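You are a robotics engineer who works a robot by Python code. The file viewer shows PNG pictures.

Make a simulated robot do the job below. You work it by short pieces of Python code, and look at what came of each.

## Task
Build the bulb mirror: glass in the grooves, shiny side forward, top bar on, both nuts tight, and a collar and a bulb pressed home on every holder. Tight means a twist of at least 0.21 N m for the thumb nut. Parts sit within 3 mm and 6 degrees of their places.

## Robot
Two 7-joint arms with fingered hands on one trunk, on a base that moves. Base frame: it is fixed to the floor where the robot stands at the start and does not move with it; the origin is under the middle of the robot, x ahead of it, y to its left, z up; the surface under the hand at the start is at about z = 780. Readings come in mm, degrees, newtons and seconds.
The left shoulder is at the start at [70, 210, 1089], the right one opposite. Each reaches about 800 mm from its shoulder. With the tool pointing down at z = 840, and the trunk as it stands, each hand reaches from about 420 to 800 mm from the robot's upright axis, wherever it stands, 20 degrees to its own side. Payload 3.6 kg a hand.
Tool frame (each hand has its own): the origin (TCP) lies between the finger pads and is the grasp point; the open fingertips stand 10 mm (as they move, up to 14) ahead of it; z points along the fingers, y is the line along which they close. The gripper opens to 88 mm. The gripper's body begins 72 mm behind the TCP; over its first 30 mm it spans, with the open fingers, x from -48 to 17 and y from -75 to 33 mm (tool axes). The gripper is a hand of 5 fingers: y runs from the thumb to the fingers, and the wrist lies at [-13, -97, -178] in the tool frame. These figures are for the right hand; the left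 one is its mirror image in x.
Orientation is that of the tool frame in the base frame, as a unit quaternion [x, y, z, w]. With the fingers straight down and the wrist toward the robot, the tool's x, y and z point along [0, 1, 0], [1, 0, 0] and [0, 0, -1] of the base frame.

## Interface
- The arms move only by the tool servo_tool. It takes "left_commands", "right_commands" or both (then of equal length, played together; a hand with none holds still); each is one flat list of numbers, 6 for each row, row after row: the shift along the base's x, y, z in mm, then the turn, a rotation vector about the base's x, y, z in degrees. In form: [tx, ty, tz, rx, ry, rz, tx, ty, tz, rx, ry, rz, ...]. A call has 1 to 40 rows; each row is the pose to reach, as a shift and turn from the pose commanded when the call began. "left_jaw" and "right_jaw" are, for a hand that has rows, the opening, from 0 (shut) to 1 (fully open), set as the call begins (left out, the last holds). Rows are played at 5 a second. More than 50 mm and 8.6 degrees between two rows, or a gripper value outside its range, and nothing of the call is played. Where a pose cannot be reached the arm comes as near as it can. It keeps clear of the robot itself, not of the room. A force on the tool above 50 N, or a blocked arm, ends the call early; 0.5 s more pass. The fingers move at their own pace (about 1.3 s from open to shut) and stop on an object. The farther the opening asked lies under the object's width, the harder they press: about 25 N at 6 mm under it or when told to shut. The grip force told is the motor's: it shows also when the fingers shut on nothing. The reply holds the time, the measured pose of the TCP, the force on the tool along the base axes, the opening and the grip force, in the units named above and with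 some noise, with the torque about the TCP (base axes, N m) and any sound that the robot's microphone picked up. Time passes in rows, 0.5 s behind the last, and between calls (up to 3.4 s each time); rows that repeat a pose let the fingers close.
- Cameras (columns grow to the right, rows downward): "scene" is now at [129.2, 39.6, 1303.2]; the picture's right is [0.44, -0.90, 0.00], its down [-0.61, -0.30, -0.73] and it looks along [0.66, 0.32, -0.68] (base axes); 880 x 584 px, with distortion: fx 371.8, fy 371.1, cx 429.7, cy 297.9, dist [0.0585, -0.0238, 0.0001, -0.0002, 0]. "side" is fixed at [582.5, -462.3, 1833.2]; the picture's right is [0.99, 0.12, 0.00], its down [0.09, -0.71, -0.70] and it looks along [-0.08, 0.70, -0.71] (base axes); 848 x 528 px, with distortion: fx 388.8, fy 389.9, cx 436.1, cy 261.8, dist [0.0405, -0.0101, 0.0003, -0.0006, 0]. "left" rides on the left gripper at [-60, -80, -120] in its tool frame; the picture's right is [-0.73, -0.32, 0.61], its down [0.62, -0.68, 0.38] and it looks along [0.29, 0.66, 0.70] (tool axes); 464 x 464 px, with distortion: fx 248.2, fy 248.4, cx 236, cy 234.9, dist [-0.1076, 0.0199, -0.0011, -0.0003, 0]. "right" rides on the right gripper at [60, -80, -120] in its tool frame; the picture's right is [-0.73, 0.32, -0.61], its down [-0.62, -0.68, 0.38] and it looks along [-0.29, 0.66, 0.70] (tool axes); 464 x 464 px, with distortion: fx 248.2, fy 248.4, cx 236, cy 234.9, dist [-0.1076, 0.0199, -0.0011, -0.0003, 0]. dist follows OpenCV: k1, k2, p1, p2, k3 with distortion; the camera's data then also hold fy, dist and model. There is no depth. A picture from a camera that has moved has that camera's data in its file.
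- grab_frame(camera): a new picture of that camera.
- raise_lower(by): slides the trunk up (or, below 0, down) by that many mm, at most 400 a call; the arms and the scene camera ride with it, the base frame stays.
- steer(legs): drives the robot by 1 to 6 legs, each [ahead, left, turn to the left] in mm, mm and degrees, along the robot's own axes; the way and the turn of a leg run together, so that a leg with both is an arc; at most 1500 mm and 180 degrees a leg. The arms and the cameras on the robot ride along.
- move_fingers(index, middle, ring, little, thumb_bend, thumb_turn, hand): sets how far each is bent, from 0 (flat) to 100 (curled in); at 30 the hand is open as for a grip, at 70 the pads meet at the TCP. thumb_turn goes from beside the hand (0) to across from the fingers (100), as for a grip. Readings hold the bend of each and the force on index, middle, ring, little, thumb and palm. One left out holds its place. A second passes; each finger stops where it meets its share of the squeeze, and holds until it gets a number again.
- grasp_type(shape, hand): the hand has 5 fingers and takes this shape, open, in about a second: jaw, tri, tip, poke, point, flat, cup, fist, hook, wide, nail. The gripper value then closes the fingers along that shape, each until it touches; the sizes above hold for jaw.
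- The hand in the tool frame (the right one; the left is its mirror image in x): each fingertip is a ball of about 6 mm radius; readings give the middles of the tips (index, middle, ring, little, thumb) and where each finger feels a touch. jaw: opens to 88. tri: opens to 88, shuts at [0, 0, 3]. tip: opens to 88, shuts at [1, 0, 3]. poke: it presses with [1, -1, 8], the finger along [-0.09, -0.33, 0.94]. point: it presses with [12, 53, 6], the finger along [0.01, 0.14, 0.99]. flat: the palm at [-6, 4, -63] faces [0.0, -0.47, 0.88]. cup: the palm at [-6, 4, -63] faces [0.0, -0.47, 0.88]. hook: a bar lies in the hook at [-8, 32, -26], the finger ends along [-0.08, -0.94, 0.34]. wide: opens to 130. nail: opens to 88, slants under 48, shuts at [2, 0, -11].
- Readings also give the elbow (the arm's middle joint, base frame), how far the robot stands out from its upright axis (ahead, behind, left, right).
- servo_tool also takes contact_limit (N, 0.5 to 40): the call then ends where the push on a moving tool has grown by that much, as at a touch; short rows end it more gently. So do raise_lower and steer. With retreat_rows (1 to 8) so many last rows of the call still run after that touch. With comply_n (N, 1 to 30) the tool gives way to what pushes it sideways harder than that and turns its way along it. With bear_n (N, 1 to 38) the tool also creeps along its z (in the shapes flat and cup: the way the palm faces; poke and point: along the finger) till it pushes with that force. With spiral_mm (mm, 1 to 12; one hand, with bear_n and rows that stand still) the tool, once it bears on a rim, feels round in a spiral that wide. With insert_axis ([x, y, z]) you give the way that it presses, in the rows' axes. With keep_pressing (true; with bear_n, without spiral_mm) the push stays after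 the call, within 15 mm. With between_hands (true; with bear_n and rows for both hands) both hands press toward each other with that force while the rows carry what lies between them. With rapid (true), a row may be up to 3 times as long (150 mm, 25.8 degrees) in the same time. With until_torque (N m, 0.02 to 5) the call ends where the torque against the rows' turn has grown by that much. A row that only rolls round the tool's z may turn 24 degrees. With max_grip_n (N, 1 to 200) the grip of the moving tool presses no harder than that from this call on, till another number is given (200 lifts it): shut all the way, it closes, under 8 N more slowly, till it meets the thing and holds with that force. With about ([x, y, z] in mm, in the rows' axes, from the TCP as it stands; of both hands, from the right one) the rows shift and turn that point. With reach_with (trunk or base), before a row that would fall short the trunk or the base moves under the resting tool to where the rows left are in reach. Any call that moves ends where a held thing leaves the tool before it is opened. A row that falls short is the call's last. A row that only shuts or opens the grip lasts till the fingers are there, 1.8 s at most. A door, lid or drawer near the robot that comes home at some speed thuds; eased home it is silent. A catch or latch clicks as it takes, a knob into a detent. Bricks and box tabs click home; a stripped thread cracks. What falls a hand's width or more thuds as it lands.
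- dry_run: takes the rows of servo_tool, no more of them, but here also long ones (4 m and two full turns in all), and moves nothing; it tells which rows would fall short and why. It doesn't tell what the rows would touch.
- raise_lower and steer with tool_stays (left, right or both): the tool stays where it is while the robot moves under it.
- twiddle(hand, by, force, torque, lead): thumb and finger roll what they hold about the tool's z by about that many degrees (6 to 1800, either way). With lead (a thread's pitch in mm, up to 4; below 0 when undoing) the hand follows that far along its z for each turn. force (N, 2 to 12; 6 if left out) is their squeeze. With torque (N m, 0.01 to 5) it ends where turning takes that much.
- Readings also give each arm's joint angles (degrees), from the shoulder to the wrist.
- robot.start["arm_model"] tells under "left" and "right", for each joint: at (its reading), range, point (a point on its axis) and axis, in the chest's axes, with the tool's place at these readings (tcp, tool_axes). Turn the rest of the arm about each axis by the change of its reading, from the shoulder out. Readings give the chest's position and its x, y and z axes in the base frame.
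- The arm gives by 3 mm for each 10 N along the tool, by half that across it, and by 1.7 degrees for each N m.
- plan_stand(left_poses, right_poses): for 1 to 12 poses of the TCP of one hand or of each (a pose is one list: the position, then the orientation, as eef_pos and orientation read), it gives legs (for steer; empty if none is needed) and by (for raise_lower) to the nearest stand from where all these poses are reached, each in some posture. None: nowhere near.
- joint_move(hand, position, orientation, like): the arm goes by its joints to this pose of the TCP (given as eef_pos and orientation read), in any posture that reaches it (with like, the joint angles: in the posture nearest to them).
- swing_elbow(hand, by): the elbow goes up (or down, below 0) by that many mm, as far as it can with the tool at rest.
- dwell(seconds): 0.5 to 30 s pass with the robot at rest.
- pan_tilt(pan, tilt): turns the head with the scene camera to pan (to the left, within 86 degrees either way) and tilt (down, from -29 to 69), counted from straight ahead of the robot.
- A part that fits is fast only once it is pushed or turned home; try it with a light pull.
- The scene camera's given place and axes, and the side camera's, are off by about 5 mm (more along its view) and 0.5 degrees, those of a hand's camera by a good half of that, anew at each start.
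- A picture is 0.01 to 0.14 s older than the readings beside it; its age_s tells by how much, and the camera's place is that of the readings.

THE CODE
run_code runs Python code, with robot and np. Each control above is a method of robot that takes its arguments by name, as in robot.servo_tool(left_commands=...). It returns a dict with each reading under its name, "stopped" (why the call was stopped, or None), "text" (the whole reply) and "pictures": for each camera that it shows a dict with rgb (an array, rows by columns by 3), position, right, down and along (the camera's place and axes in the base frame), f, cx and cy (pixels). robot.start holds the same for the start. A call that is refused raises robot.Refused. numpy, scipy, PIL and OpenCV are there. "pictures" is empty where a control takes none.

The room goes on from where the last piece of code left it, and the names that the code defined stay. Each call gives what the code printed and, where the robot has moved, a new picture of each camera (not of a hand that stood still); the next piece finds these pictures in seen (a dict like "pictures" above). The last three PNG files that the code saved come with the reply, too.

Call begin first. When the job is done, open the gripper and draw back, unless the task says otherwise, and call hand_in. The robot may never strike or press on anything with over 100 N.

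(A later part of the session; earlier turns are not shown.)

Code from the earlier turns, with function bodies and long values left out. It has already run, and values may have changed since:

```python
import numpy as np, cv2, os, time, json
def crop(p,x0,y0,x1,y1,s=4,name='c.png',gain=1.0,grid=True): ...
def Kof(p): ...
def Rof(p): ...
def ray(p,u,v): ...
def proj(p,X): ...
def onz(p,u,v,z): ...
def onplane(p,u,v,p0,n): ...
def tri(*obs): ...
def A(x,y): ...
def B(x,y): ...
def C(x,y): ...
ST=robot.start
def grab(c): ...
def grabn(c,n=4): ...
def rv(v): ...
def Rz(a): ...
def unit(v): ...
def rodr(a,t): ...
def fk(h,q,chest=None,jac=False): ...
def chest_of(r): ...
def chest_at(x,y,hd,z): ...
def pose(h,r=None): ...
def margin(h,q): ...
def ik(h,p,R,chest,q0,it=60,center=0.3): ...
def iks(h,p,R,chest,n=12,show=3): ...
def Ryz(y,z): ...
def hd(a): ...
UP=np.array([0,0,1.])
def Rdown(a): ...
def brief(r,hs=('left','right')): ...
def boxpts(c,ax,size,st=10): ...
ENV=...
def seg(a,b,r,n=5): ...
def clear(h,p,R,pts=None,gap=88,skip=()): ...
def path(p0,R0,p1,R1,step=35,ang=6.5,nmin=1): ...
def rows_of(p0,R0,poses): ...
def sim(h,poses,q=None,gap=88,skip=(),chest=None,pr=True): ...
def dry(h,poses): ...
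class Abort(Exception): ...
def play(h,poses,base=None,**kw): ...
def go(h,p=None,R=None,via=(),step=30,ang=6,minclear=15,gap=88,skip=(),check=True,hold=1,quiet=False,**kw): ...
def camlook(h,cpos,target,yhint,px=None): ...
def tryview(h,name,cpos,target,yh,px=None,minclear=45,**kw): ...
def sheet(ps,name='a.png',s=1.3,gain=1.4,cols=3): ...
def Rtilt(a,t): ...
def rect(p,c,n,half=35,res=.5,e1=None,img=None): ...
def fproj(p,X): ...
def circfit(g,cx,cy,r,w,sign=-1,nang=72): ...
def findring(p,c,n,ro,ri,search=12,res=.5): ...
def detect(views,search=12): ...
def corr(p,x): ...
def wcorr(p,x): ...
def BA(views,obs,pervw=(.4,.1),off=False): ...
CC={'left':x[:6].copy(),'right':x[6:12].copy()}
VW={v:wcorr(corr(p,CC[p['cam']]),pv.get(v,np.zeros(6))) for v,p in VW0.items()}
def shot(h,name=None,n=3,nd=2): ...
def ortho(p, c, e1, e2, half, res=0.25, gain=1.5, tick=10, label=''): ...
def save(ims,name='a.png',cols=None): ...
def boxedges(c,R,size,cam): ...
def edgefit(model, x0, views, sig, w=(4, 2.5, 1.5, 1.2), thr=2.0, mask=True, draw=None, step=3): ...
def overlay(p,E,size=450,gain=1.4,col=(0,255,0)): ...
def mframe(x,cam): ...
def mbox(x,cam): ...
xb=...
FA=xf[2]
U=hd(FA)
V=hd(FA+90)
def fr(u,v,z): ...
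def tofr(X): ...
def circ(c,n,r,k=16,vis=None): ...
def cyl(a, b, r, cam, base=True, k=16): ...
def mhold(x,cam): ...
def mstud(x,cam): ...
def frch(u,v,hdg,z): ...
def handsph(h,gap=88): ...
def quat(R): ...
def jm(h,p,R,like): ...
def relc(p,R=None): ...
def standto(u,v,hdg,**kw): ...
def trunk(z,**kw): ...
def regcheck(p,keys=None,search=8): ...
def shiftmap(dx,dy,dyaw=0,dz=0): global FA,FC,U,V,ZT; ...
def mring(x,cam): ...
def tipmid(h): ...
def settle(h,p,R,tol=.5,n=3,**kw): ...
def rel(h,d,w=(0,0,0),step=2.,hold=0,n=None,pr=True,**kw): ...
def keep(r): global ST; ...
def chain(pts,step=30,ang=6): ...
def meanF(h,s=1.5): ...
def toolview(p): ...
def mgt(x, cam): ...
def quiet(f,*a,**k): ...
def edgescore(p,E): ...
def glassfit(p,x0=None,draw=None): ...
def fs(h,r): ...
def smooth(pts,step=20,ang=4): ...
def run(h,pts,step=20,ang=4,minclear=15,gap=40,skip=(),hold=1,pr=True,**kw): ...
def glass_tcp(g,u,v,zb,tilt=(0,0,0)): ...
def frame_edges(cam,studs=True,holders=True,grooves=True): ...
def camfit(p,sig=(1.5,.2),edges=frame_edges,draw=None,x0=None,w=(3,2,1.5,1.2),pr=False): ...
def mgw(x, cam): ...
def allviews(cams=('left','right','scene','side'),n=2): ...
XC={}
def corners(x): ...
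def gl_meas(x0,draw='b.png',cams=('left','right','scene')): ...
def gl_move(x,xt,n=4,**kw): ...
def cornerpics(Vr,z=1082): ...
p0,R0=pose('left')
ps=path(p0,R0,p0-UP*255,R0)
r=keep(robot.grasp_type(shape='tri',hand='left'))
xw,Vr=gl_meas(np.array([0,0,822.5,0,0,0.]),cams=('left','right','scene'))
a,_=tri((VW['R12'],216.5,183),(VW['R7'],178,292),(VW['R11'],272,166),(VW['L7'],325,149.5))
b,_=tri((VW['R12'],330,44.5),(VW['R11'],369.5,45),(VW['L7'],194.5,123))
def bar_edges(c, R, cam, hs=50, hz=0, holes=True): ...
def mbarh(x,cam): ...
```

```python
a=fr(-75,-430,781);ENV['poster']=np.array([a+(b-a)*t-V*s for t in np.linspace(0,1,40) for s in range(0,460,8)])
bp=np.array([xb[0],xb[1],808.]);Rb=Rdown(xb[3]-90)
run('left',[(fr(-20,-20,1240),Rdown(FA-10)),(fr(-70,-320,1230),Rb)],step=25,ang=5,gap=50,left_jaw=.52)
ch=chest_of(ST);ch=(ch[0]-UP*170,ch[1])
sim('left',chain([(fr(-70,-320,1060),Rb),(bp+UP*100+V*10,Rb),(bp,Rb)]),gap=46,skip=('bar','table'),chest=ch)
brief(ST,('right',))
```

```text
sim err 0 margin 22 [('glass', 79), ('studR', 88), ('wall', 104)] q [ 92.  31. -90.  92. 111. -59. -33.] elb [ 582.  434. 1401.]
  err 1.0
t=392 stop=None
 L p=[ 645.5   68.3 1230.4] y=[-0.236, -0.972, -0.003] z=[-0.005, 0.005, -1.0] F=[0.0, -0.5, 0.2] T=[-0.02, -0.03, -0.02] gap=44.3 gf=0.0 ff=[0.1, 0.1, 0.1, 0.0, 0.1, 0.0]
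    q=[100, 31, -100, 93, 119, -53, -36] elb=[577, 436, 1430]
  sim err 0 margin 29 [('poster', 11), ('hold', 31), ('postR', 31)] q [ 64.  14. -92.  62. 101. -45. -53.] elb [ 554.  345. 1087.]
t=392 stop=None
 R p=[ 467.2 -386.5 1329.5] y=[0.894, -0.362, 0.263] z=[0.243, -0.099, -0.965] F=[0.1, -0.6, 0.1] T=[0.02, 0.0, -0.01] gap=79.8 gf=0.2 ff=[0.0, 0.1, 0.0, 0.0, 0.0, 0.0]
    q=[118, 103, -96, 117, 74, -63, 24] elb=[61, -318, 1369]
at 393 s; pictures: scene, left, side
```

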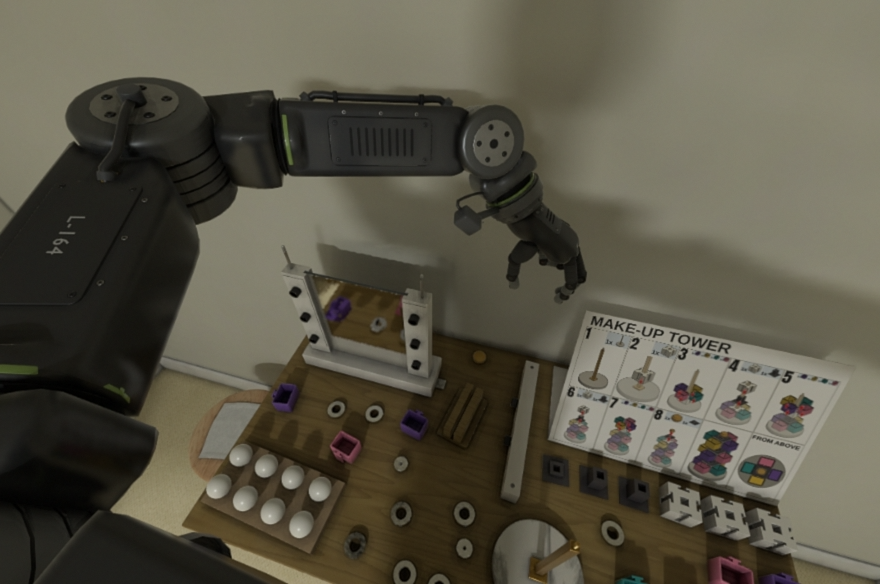

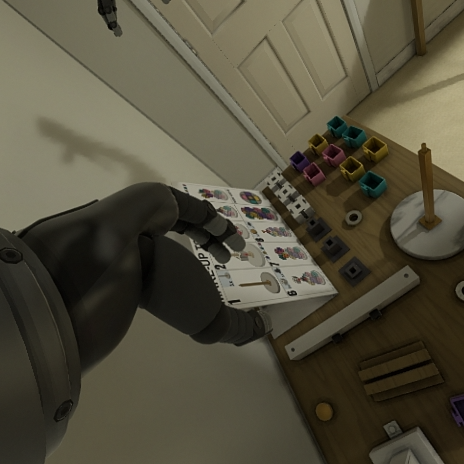

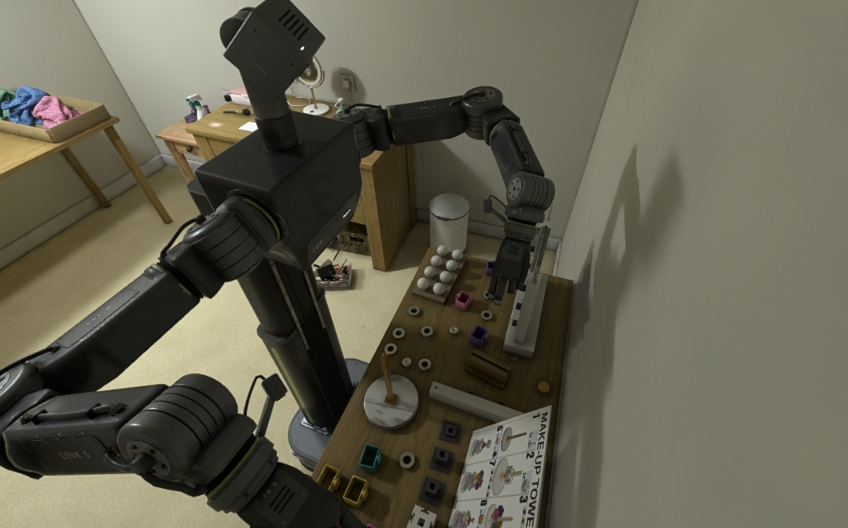

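```python
trunk(1240)
run('left',[(bp+UP*130+V*15,Rb),(bp+UP*65,Rb)],step=15,gap=46,minclear=10,skip=('bar',))
p=shot('left','B1')
def mbw(x,cam):
    R=Rz(x[3])@rv([x[4],x[5],0]);return bar_edges(np.array(x[:3]),R,cam,45)
xb2=edgefit(mbw,xb[:6]*[1,1,1,1,0,0],[p],[3,3,1,1,.1,.1],draw='a.png');print(xb2-xb[:6])
```

```text
stop None [160.2, 188.5, 1243.1] [-779.0, 161.0]
  sim err 0 margin 27 [('poster', 30), ('postR', 33), ('hold', 38)] q [ 67.  16. -90.  70.  98. -48. -47.] elb [ 564.  359. 1126.]
  err 1.1
t=402 stop=None
 L p=[650.6  11.8 872.5] y=[-0.236, -0.972, 0.004] z=[-0.0, -0.004, -1.0] F=[-0.1, -0.5, -0.8] T=[0.01, -0.02, -0.04] gap=44.3 gf=0.0 ff=[0.1, 0.1, 0.0, 0.0, 0.0, 0.0]
    q=[76, 16, -104, 70, 112, -40, -49] elb=[577, 355, 1160]
edgefit n [300] med 0.07 x [650.33, 13.79, 804.59, -13.66, 0.21, -0.05]
[-0.5  1.  -0.4 -0.1  0.1  0.2]
at 404 s; pictures: scene, right, left, side, a.png
```

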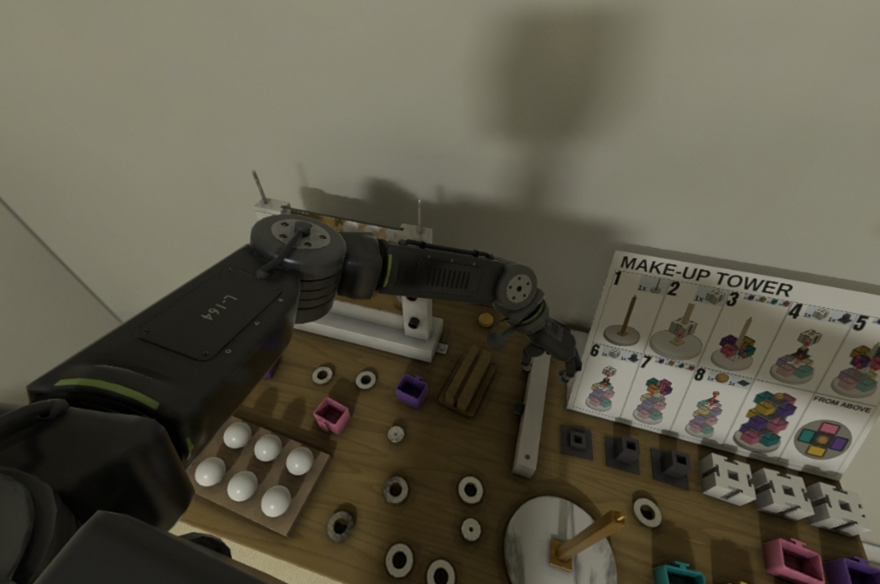

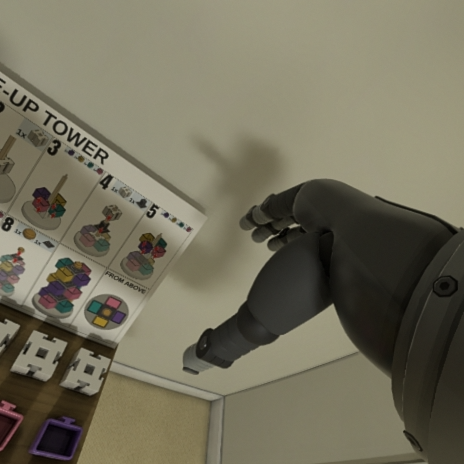

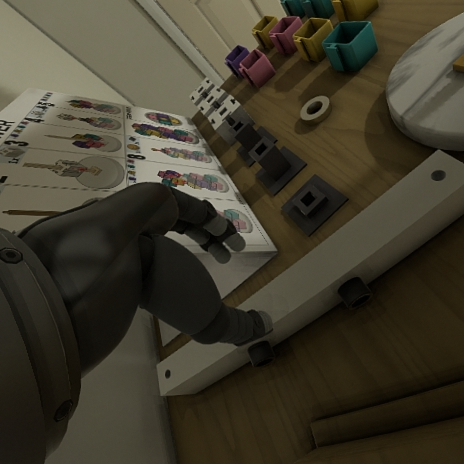

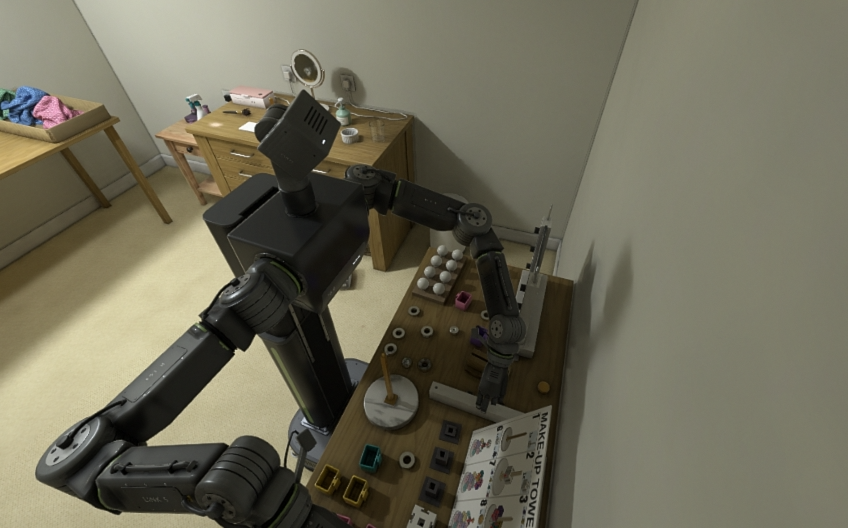

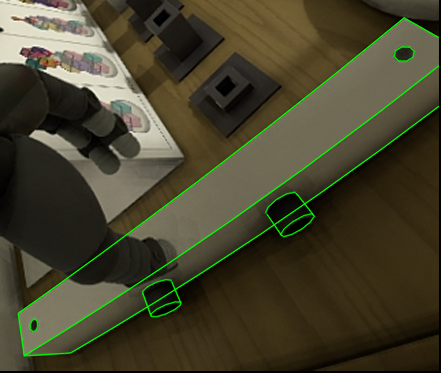

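```python
bp=np.array([xb2[0],xb2[1],809.]);Rb=Rdown(xb2[3]-90)
go('left',bp,Rb,step=8,check=False,contact_limit=3,hold=2)
F0=meanF('left',1)
r=rel('left',[0,0,0],n=1,hold=8,left_jaw=0,max_grip_n=20,pr=False);fs('left',r);print(r.get('left_touch'))
r=keep(robot.dwell(seconds=1));fs('left',r)
r=keep(robot.move_fingers(little=100,hand='left'));fs('left',r)
r=rel('left',[0,0,15],step=3,hold=2);print(meanF('left',1)-F0)
def mbt(x,cam):  # bar in the left tool frame
    R=rv(x[3:6])@np.array([[1,0,0],[0,-1,0],[0,0,-1.]]);return bar_edges(np.array(x[:3]),R,cam,45)
bt=edgefit(mbt,[0,0,4.4,0,0,0],[toolview(grabn('left',2))],[3,3,3,3,3,3],w=(6,4,2.5,1.5,1.2),draw='a.png')
```

```text
arrived err 1.5 mm 0.2 deg
t=409 stop=None
 L p=[650.7  15.2 809.2] y=[-0.236, -0.972, 0.004] z=[-0.0, -0.004, -1.0] F=[-0.4, 0.1, 0.8] T=[0.0, 0.01, 0.0] gap=44.3 gf=0.0 ff=[0.0, 0.0, 0.1, 0.0, 0.1, 0.0]
    q=[67, 12, -102, 59, 113, -38, -59] elb=[562, 338, 1117]
413.7 tips [[-8.3, 17.4, 4.4], [7.7, 16.8, 2.4], [-0.6, -18.7, 2.3]] ff [11.2, 8.4, 0.0, 0.1, 19.3, 0.0] gf 20.0 [59.0, 60.0, 100.0, 100.0, 58.0, 100.0] tri
[[-7.8, 13.9, 3.7], [8.8, 13.5, 2.8], None, None, [-0.2, -16.2, 1.8]]
414.8 tips [[-8.3, 17.4, 4.4], [8.0, 18.1, 3.0], [-0.6, -18.7, 2.3]] ff [10.8, 8.3, 0.0, 0.0, 19.4, 0.1] gf 19.7 [59.0, 60.0, 100.0, 100.0, 58.0, 100.0] tri
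415.7 tips [[-8.3, 17.4, 4.4], [7.5, 17.3, 2.5], [-0.6, -18.7, 2.3]] ff [10.9, 8.9, 0.0, 0.0, 20.0, 0.0] gf 20.4 [59.0, 60.0, 100.0, 100.0, 58.0, 100.0] fingers
t=418 stop=None
 L p=[651.   14.7 822.8] y=[-0.238, -0.971, 0.002] z=[-0.0, -0.002, -1.0] F=[-0.2, 0.0, -2.6] T=[0.01, 0.0, -0.01] gap=22.1 gf=20.2 ff=[11.0, 8.9, 0.0, 0.0, 19.9, 0.1]
    q=[70, 13, -105, 62, 114, -38, -57] elb=[564, 341, 1135]
[-0.  -0.1 -1.8]
edgefit n [288] med 0.08 x [-0.92, -0.56, 5.23, 0.67, -0.75, 0.75]
at 419 s; pictures: scene, left, side, a.png
```

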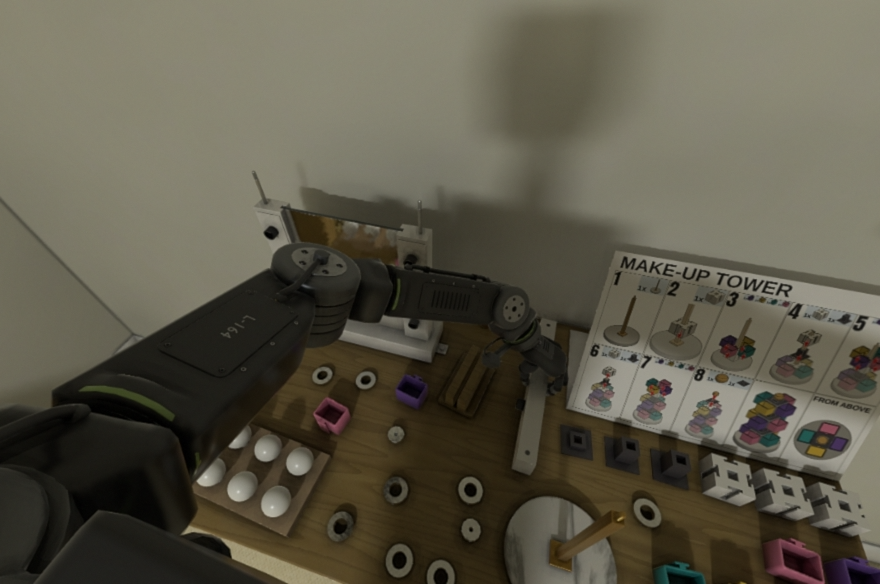

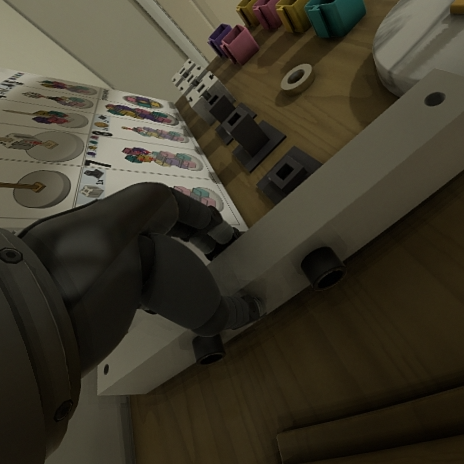

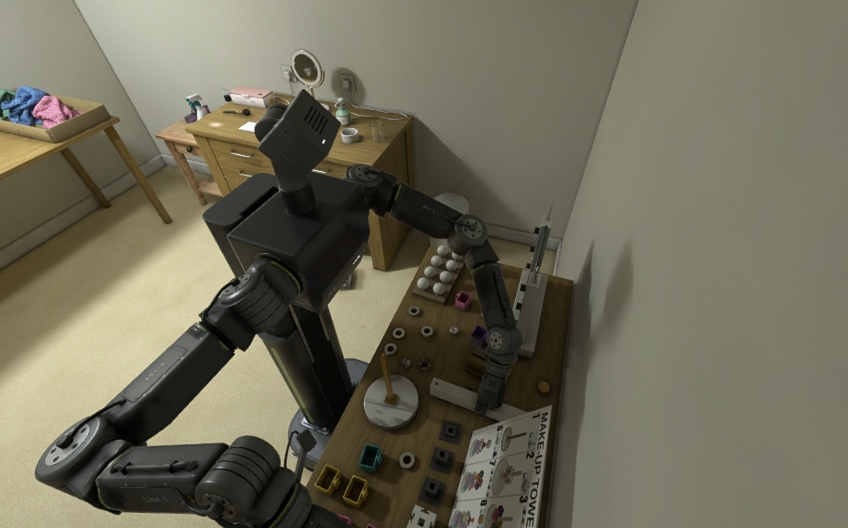

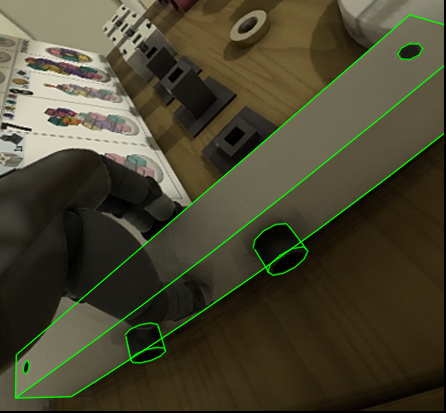

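```python
del ENV['bar']
p0,R0=pose('left')
run('left',[(p0+UP*80+V*10,R0),(p0+UP*230+V*35,R0)],step=15,gap=30,minclear=8,pr=False)
trunk(1398)
def bar_tcp(bt,u,v,zb):
    Rt=Rdown(FA)@rv(bt[3:6]).T;return fr(u,v,zb+21.9)-Rt@bt[:3],Rt
p1,R1=bar_tcp(bt,-20,0,1185)
run('left',[(p1,R1)],step=15,ang=4,gap=30)
bt=edgefit(mbt,bt,[toolview(grabn('left',2))],[3,3,3,3,3,3],w=(4,2.5,1.5,1.2))
run('left',[bar_tcp(bt,0,0,1180),bar_tcp(bt,0,0,1152)],step=8,gap=30)
ENV['bar']=boxpts(fr(0,0,1174),FA,(30,300,44),8)
pv_,Rv_=camlook('right',fr(-110,-385,1200),fr(0,-100,1130),hd(FA+35)+UP*.2,px=(130,190));print(tofr(pv_))
run('right',[(fr(-60,-650,1270),Rtilt(FA+10,15)),(pv_,Rv_)],step=30,ang=6,gap=88,minclear=45,pr=False)
keep(robot.dwell(seconds=1))
```

```text
stop None [162.9, 187.9, 1398.2] [-933.0, 7.0]
  sim err 0 margin 19 [('studR', 65), ('glass', 122), ('postR', 122)] q [ 91.  73. -93. 111.  61. -62.  50.] elb [ 469.  617. 1401.]
  err 1.6
t=436 stop=None
 L p=[ 760.5  370.5 1213.3] y=[0.981, -0.196, 0.008] z=[0.009, 0.008, -1.0] F=[0.1, -0.2, -2.3] T=[0.01, 0.0, -0.03] gap=22.1 gf=19.4 ff=[11.0, 8.8, 0.0, 0.1, 19.8, 0.0]
    q=[116, 70, -123, 112, 65, -55, 55] elb=[467, 614, 1441]
edgefit n [280] med 0.18 x [-0.9, -0.64, 5.35, 0.78, -1.23, 0.96]
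  sim err 0 margin 25 [('glass', 91), ('studL', 105), ('wall', 106)] q [  93.   68. -102.  106.   59.  -56.   52.] elb [ 485.  604. 1400.]
  err 1.1
t=440 stop=None
 L p=[ 780.1  367.7 1179. ] y=[0.982, -0.186, 0.016] z=[0.021, 0.022, -1.0] F=[0.1, 0.0, -1.5] T=[0.01, -0.01, -0.01] gap=22.1 gf=19.5 ff=[11.0, 8.8, 0.0, 0.0, 19.8, 0.0]
    q=[110, 66, -123, 107, 60, -50, 58] elb=[485, 600, 1434]
[ -27.5 -290.4 1106.7]
at 448 s; pictures: scene, right, left, side
```

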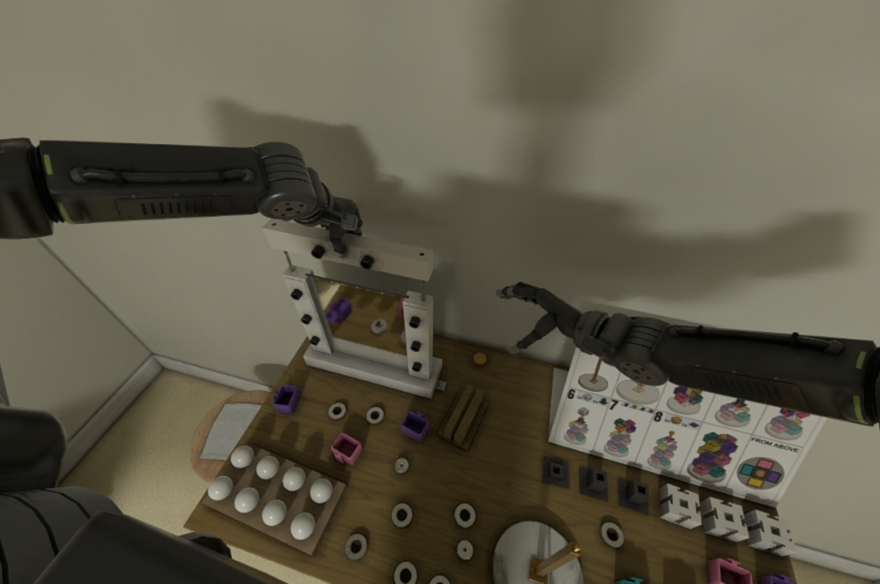

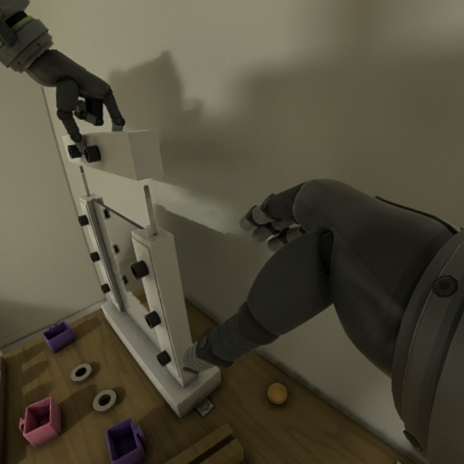

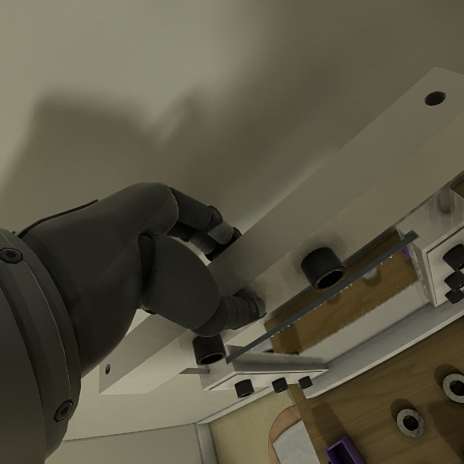

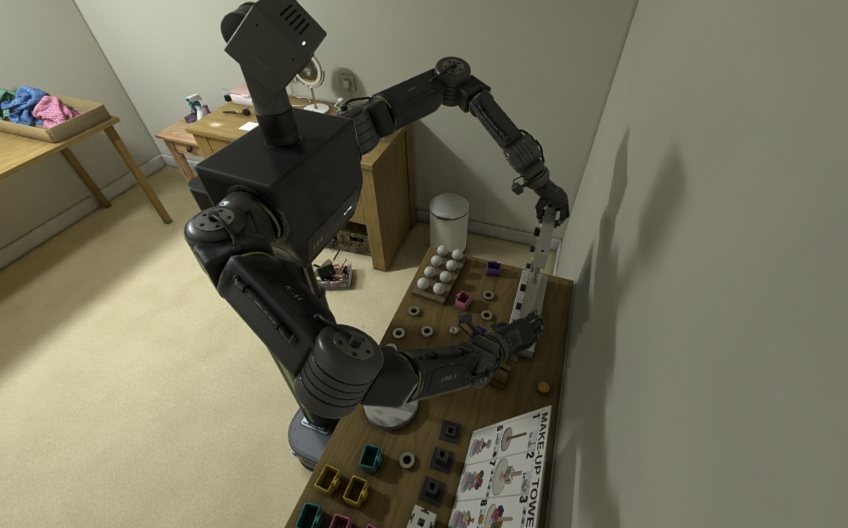

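```python
RB0=np.array([[0,-1,0],[1,0,0],[0,0,1.]])   # bar axes in frame axes
def mbf(x,cam):
    R=Rz(FA)@rv(x[3:6]);return bar_edges(fr(*x[:3])+R[:,2]*21.9,R@RB0,cam,45)
def holes(x):
    R=rv(x[3:6]);return [(np.array(x[:3])+R@[0,s*135.1,0]-[0,s*135.1+.2,0]).round(2).tolist() for s in (1,-1)]
fe2=lambda cam: frame_edges(cam,grooves=False)
def bar_meas(x0,draw='b.png',cams=('left','right','scene'),each=False):
    Vs=allviews(cams,3);Vr={}
    for c,p in Vs.items(): Vr[c],XC[c]=camfit(p,(1.5,.2) if c in CC else (6,.6),edges=fe2,x0=XC[c] if c not in CC else None,w=(3,2,1.5,1.2),pr=each)
    x=edgefit(mbf,x0,list(Vr.values()),[5,5,5,2,2,2],w=(4,2.5,1.5,1.2),draw=draw,thr=1.2);print('  holes',holes(x))
    if each:
        for c in Vr: print(c,holes(quiet(edgefit,mbf,x,[Vr[c]],[1,1,.3,.3,.3,.5],w=(1.5,1.2),thr=1.2)[0]))
    return x,Vr
xw,Vr=bar_meas([0,0,1152,0,0,0],each=True)
save([overlay(p,fe2(p['position'])) for p in Vr.values()],'a.png')
```

```text
cam left edgefit n [362] med 0.23 x [-0.2, -0.56, -0.06, 0.05, -0.01, 0.02]
  cam right edgefit n [525] med 0.34 x [0.78, 1.02, -0.5, 0.08, 0.04, -0.1]
  cam scene edgefit n [575] med 0.18 x [3.69, -1.97, -4.34, -0.02, -0.11, -0.37]
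edgefit n [282, 386, 405] med 0.2 x [-0.23, 0.86, 1150.45, 0.27, 0.18, 0.21]
  holes [[-0.71, 0.66, 1151.08], [0.25, 0.66, 1149.83]]
left [[-0.76, 0.42, 1151.4], [-0.19, 0.42, 1150.69]]
right [[-0.51, -2.07, 1150.75], [-0.66, -2.07, 1149.99]]
scene [[-1.4, 0.33, 1151.52], [-0.54, 0.34, 1150.56]]
at 451 s; pictures: b.png, a.png
```

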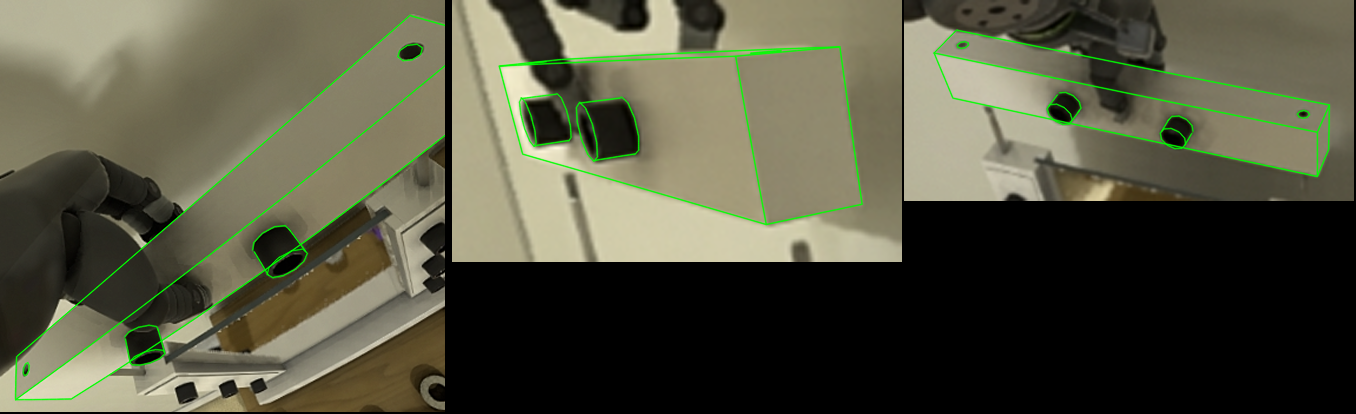

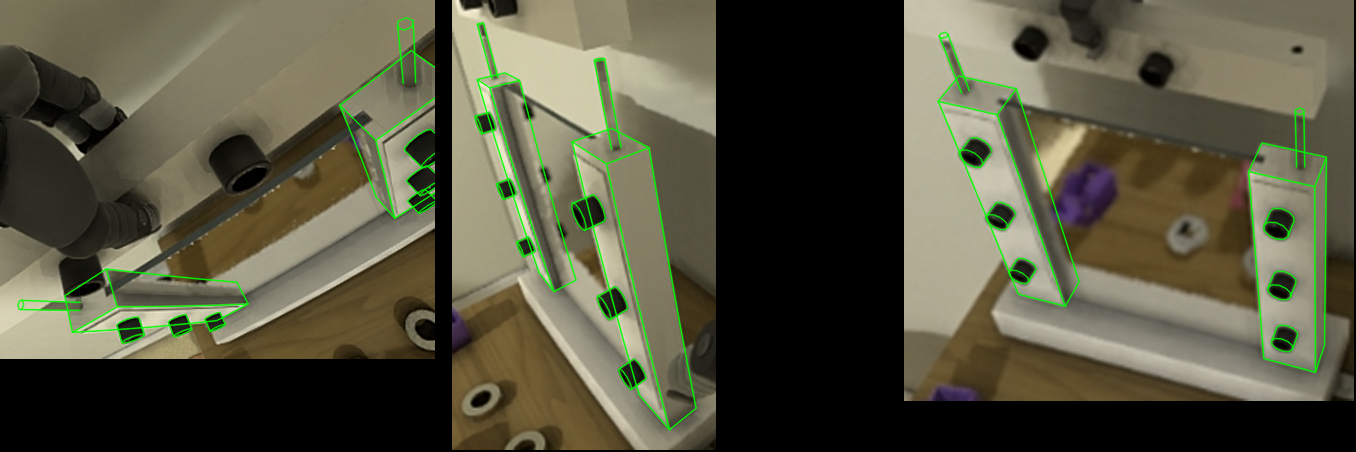

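```python
xw[0]=-.5;xw[1]=.5
xt=np.array([0,.2,1142.5,0,0,0.]);gl_move(xw,xt,n=4,pr=False);keep(robot.dwell(seconds=1))
xw,Vr=bar_meas(xt,each=True)
```

```text
cam left edgefit n [350] med 0.24 x [-0.34, -0.77, 0.65, -0.02, 0.0, 0.01]
  cam right edgefit n [544] med 0.45 x [0.04, 1.82, -0.33, 0.06, 0.08, -0.36]
  cam scene edgefit n [567] med 0.17 x [3.67, -2.06, -4.39, -0.02, -0.11, -0.37]
edgefit n [283, 402, 399] med 0.2 x [0.0, -0.83, 1142.93, 0.25, 0.18, 0.19]
  holes [[-0.45, -1.03, 1143.53], [0.45, -1.02, 1142.33]]
left [[-0.57, -1.37, 1143.95], [0.0, -1.37, 1143.17]]
right [[1.29, -2.36, 1143.0], [0.16, -2.35, 1142.4]]
scene [[-1.47, -1.49, 1143.89], [-0.71, -1.49, 1143.37]]
at 457 s; pictures: scene, left, side, b.png
```

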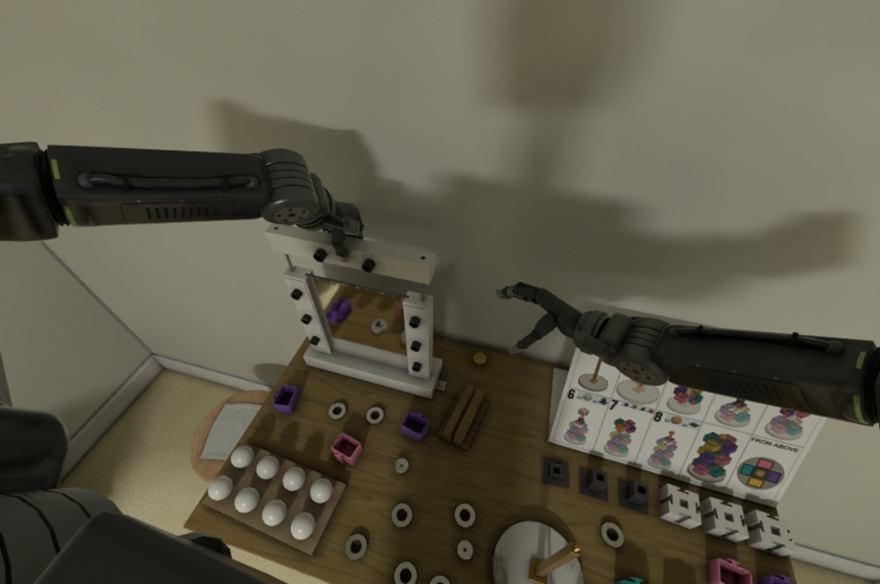

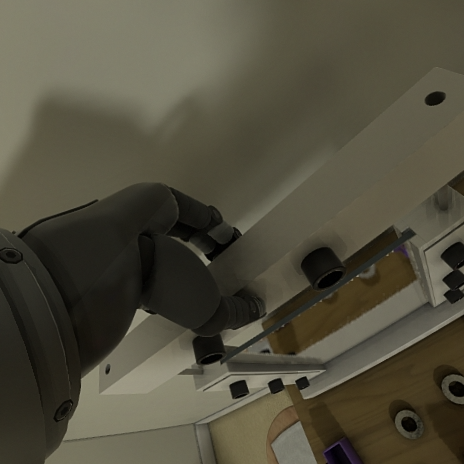

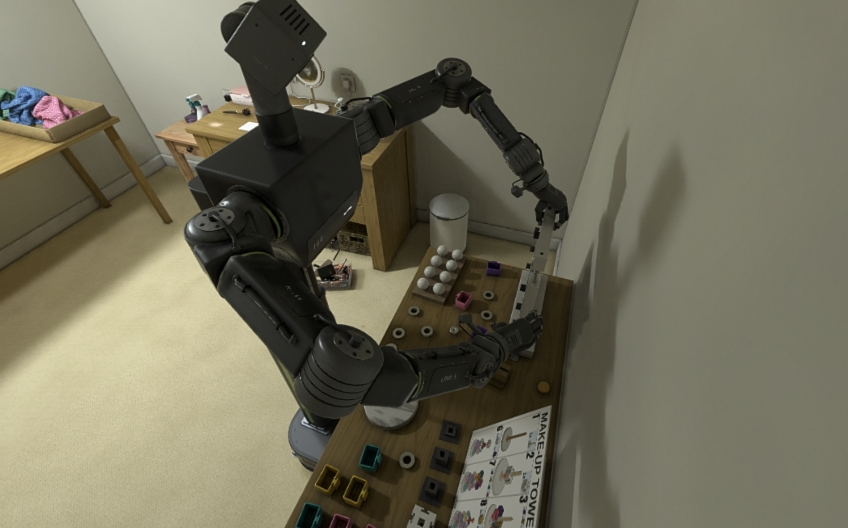

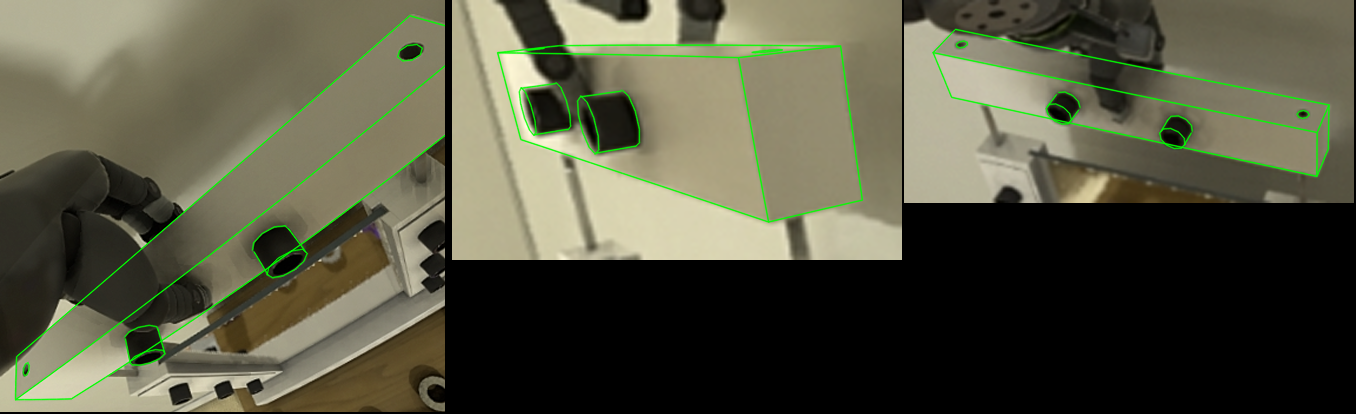

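```python
rel('left',V*1.2+U*.2,[0,0,-.1],n=2,hold=2,pr=False)
xw,Vr=bar_meas(xw,draw=None)
z0=pose('left')[0][2]
r=rel('left',[0,0,-9],step=.75,contact_limit=1.8);print(meanF('left',1))
xw[2]+=pose('left')[0][2]-z0
xw,Vr=bar_meas(xw)
print(edgefit(mbt,bt,[toolview(grabn('left',2))],[3,3,3,3,3,3],w=(6,4,2.5,1.5,1.2)))
```

```text
edgefit n [285, 384, 397] med 0.2 x [-0.64, -0.36, 1143.25, 0.26, 0.15, 0.24]
  holes [[-1.2, -0.56, 1143.87], [-0.08, -0.56, 1142.62]]
t=466 stop=None
 L p=[ 780.   367.2 1161.8] y=[0.982, -0.186, 0.016] z=[0.02, 0.019, -1.0] F=[0.3, -0.7, -2.3] T=[0.01, -0.01, 0.01] gap=22.1 gf=20.0 ff=[10.9, 8.8, 0.0, 0.0, 19.8, 0.1]
    q=[109, 65, -124, 107, 57, -48, 61] elb=[489, 600, 1432]
[-0.1 -0.1 -2.3]
edgefit n [208, 362, 389] med 0.26 x [-0.68, -0.63, 1134.26, 0.31, -0.43, 0.31]
  holes [[-1.41, -0.84, 1134.99], [0.05, -0.83, 1133.53]]
edgefit n [279] med 0.16 x [-0.94, -0.6, 5.48, 0.96, -1.21, 1.01]
[-0.9 -0.6  5.5  1.  -1.2  1. ]
at 470 s; pictures: scene, left, side, b.png
```

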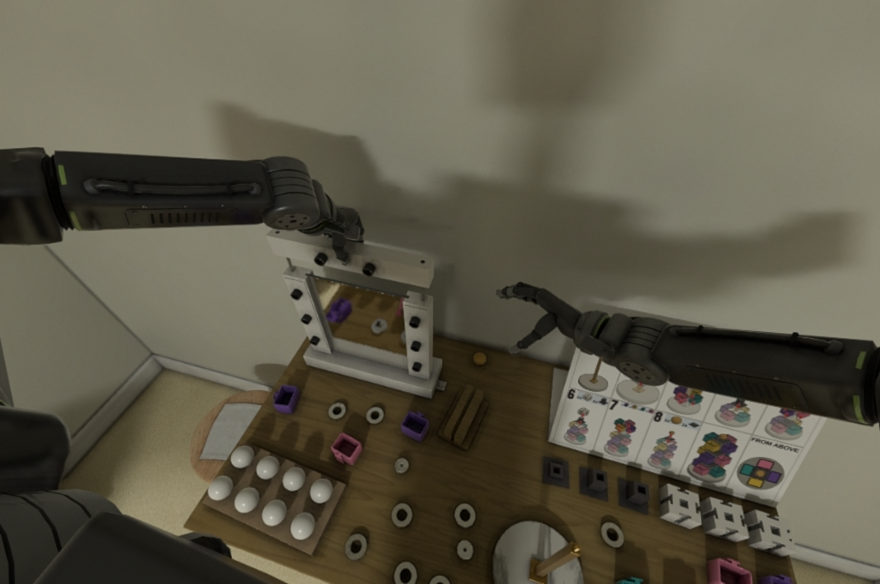

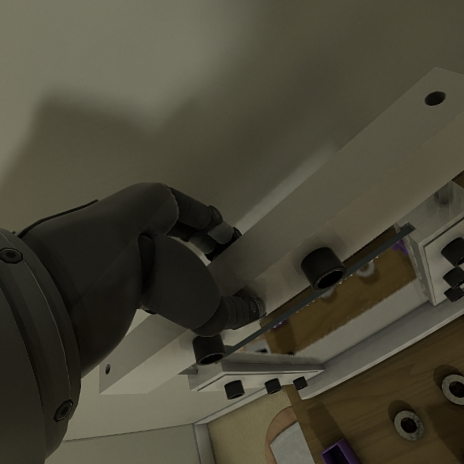

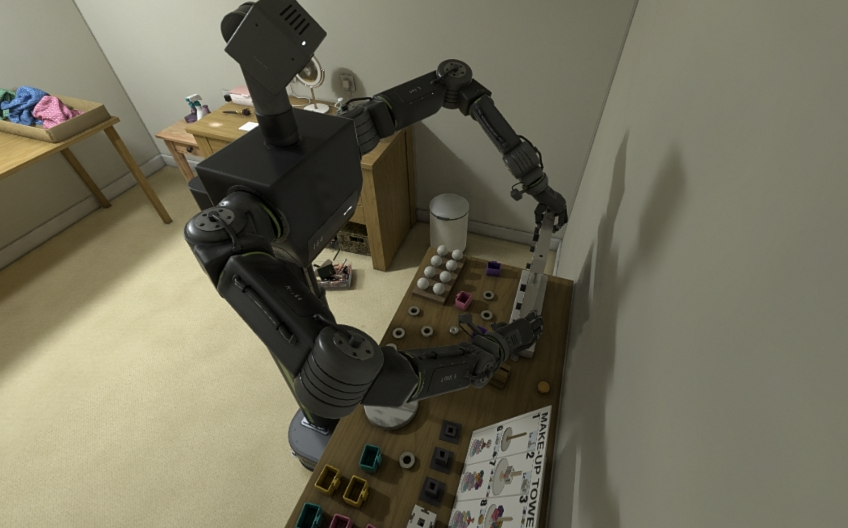

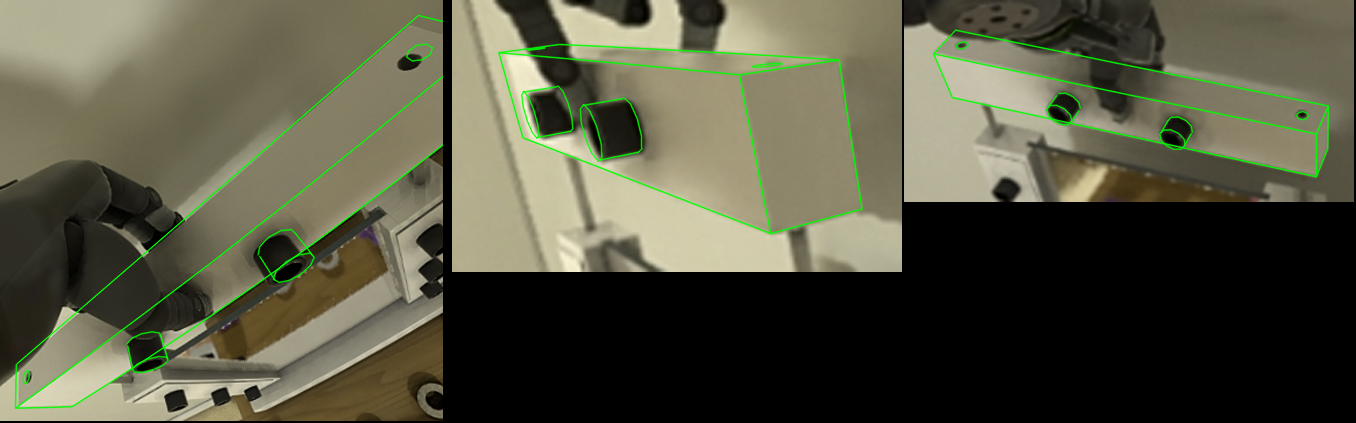

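```python
z0=pose('left')[0][2]
r=rel('left',[0,0,-44]+V*.4+U*.4,step=2.5,contact_limit=4)
if not r['stopped']: r=rel('left',[0,0,-13],step=1,contact_limit=5)
print('bottom',1134.3+pose('left')[0][2]-z0,meanF('left',1))
xw,Vr=bar_meas([0,0,1134.3+pose('left')[0][2]-z0,0,0,0],cams=('right','scene'))
```

```text
t=476 stop=None
 L p=[ 782.7  368.6 1117.8] y=[0.982, -0.188, 0.015] z=[0.019, 0.021, -1.0] F=[-0.6, -0.7, -2.2] T=[-0.01, 0.0, -0.03] gap=22.3 gf=20.0 ff=[10.7, 8.6, 0.1, 0.0, 20.0, 0.1]
    q=[99, 64, -120, 104, 50, -45, 64] elb=[494, 594, 1408]
t=479 stop=stopped in row 12 (left hand): the force on the tool changed by as much as was asked; the commanded pose now lies on the row's line, as far along as the tool got
 L p=[ 782.   369.1 1110.9] y=[0.982, -0.186, 0.018] z=[0.022, 0.018, -1.0] F=[0.1, -0.1, -0.7] T=[-0.01, 0.0, -0.04] gap=22.3 gf=20.4 ff=[11.0, 9.2, 0.0, 0.0, 20.5, 0.0]
    q=[98, 64, -120, 103, 49, -44, 65] elb=[499, 592, 1406]
bottom 1083.6 [-0.7 -0.4 -1.9]
edgefit n [363, 397] med 0.3 x [1.14, 0.88, 1083.28, 0.12, -0.18, 0.07]
  holes [[0.98, 0.68, 1083.55], [1.31, 0.68, 1083.0]]
at 481 s; pictures: scene, left, side, b.png
```

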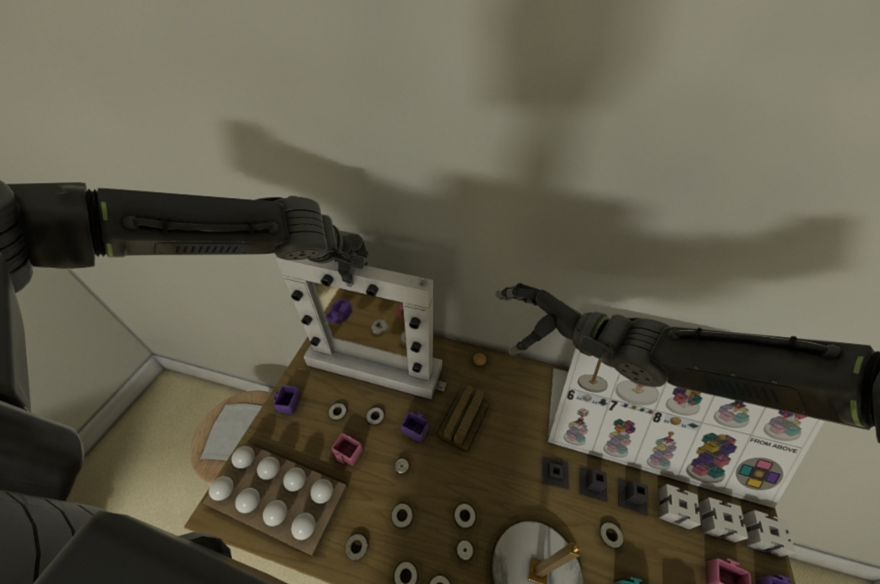

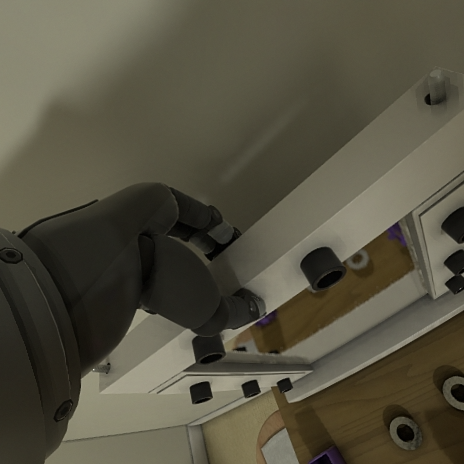

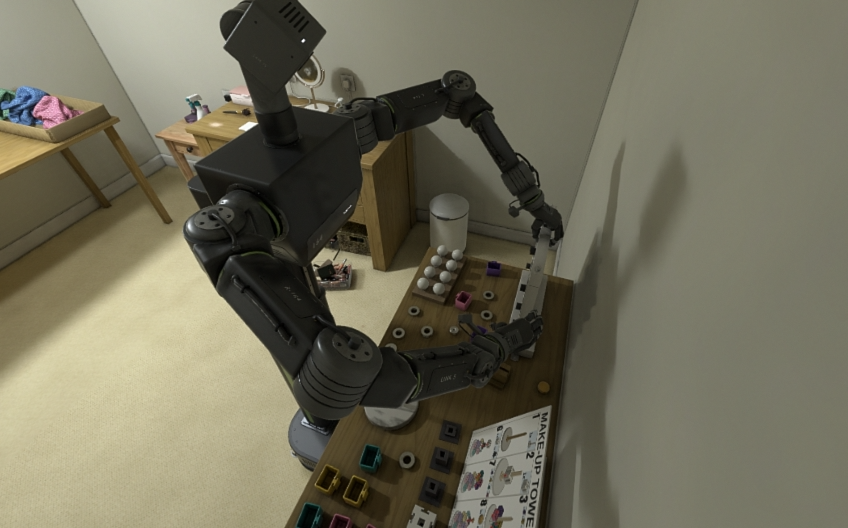

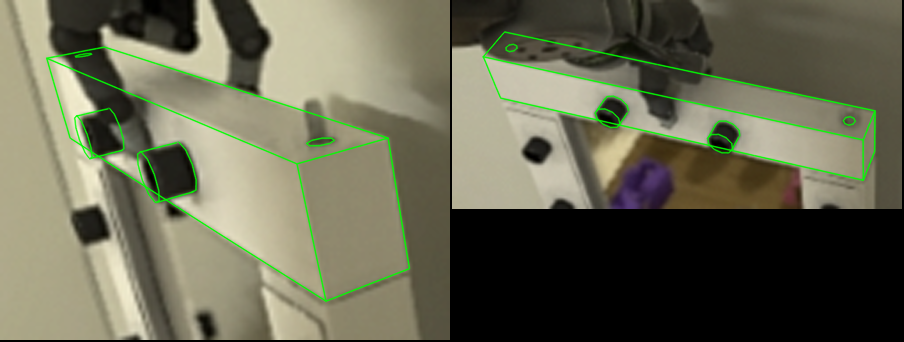

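```python
r=rel('left',[0,0,-3]-U*.6-V*.4,step=.75,hold=2);print(meanF('left',1))
r=rel('left',[0,0,1.5],n=1,hold=1,pr=False)
r=keep(robot.move_fingers(index=45,middle=45,thumb_bend=45,hand='left'));fs('left',r)
rel('left',UP*90-U*10,step=10,hold=1,pr=False)
r=keep(robot.grasp_type(shape='tip',hand='left'))
ENV['bar']=boxpts(fr(0,0,1104),FA,(30,300,44),6)
xw,Vr=bar_meas([0,0,1082.3,0,0,0])
save([crop(Vr['left'],340,110,464,300,5,None,1.6),crop(Vr['right'],60,150,220,300,6,None,1.4)],'c.png')
```

```text
t=484 stop=None
 L p=[ 781.5  368.2 1109.3] y=[0.982, -0.186, 0.019] z=[0.023, 0.019, -1.0] F=[2.6, 1.8, 4.0] T=[-0.02, 0.0, -0.01] gap=22.3 gf=21.6 ff=[12.1, 10.4, 0.1, 0.0, 20.4, 0.0]
    q=[97, 64, -120, 104, 49, -44, 66] elb=[499, 591, 1403]
[2.6 1.4 4.4]
487.1 tips [[-4.8, 32.2, 4.0], [8.9, 33.6, 3.7], [4.1, -33.4, 1.9]] ff [0.1, 0.0, 0.0, 0.0, 0.1, 0.1] gf 0.0 [45.0, 45.0, 100.0, 100.0, 44.0, 100.0] fingers
edgefit n [302, 384, 416] med 0.2 x [0.1, 0.29, 1083.12, 0.31, 0.77, 0.14]
  holes [[-0.22, 0.09, 1083.86], [0.42, 0.1, 1082.39]]
at 492 s; pictures: scene, left, side, b.png, c.png
```

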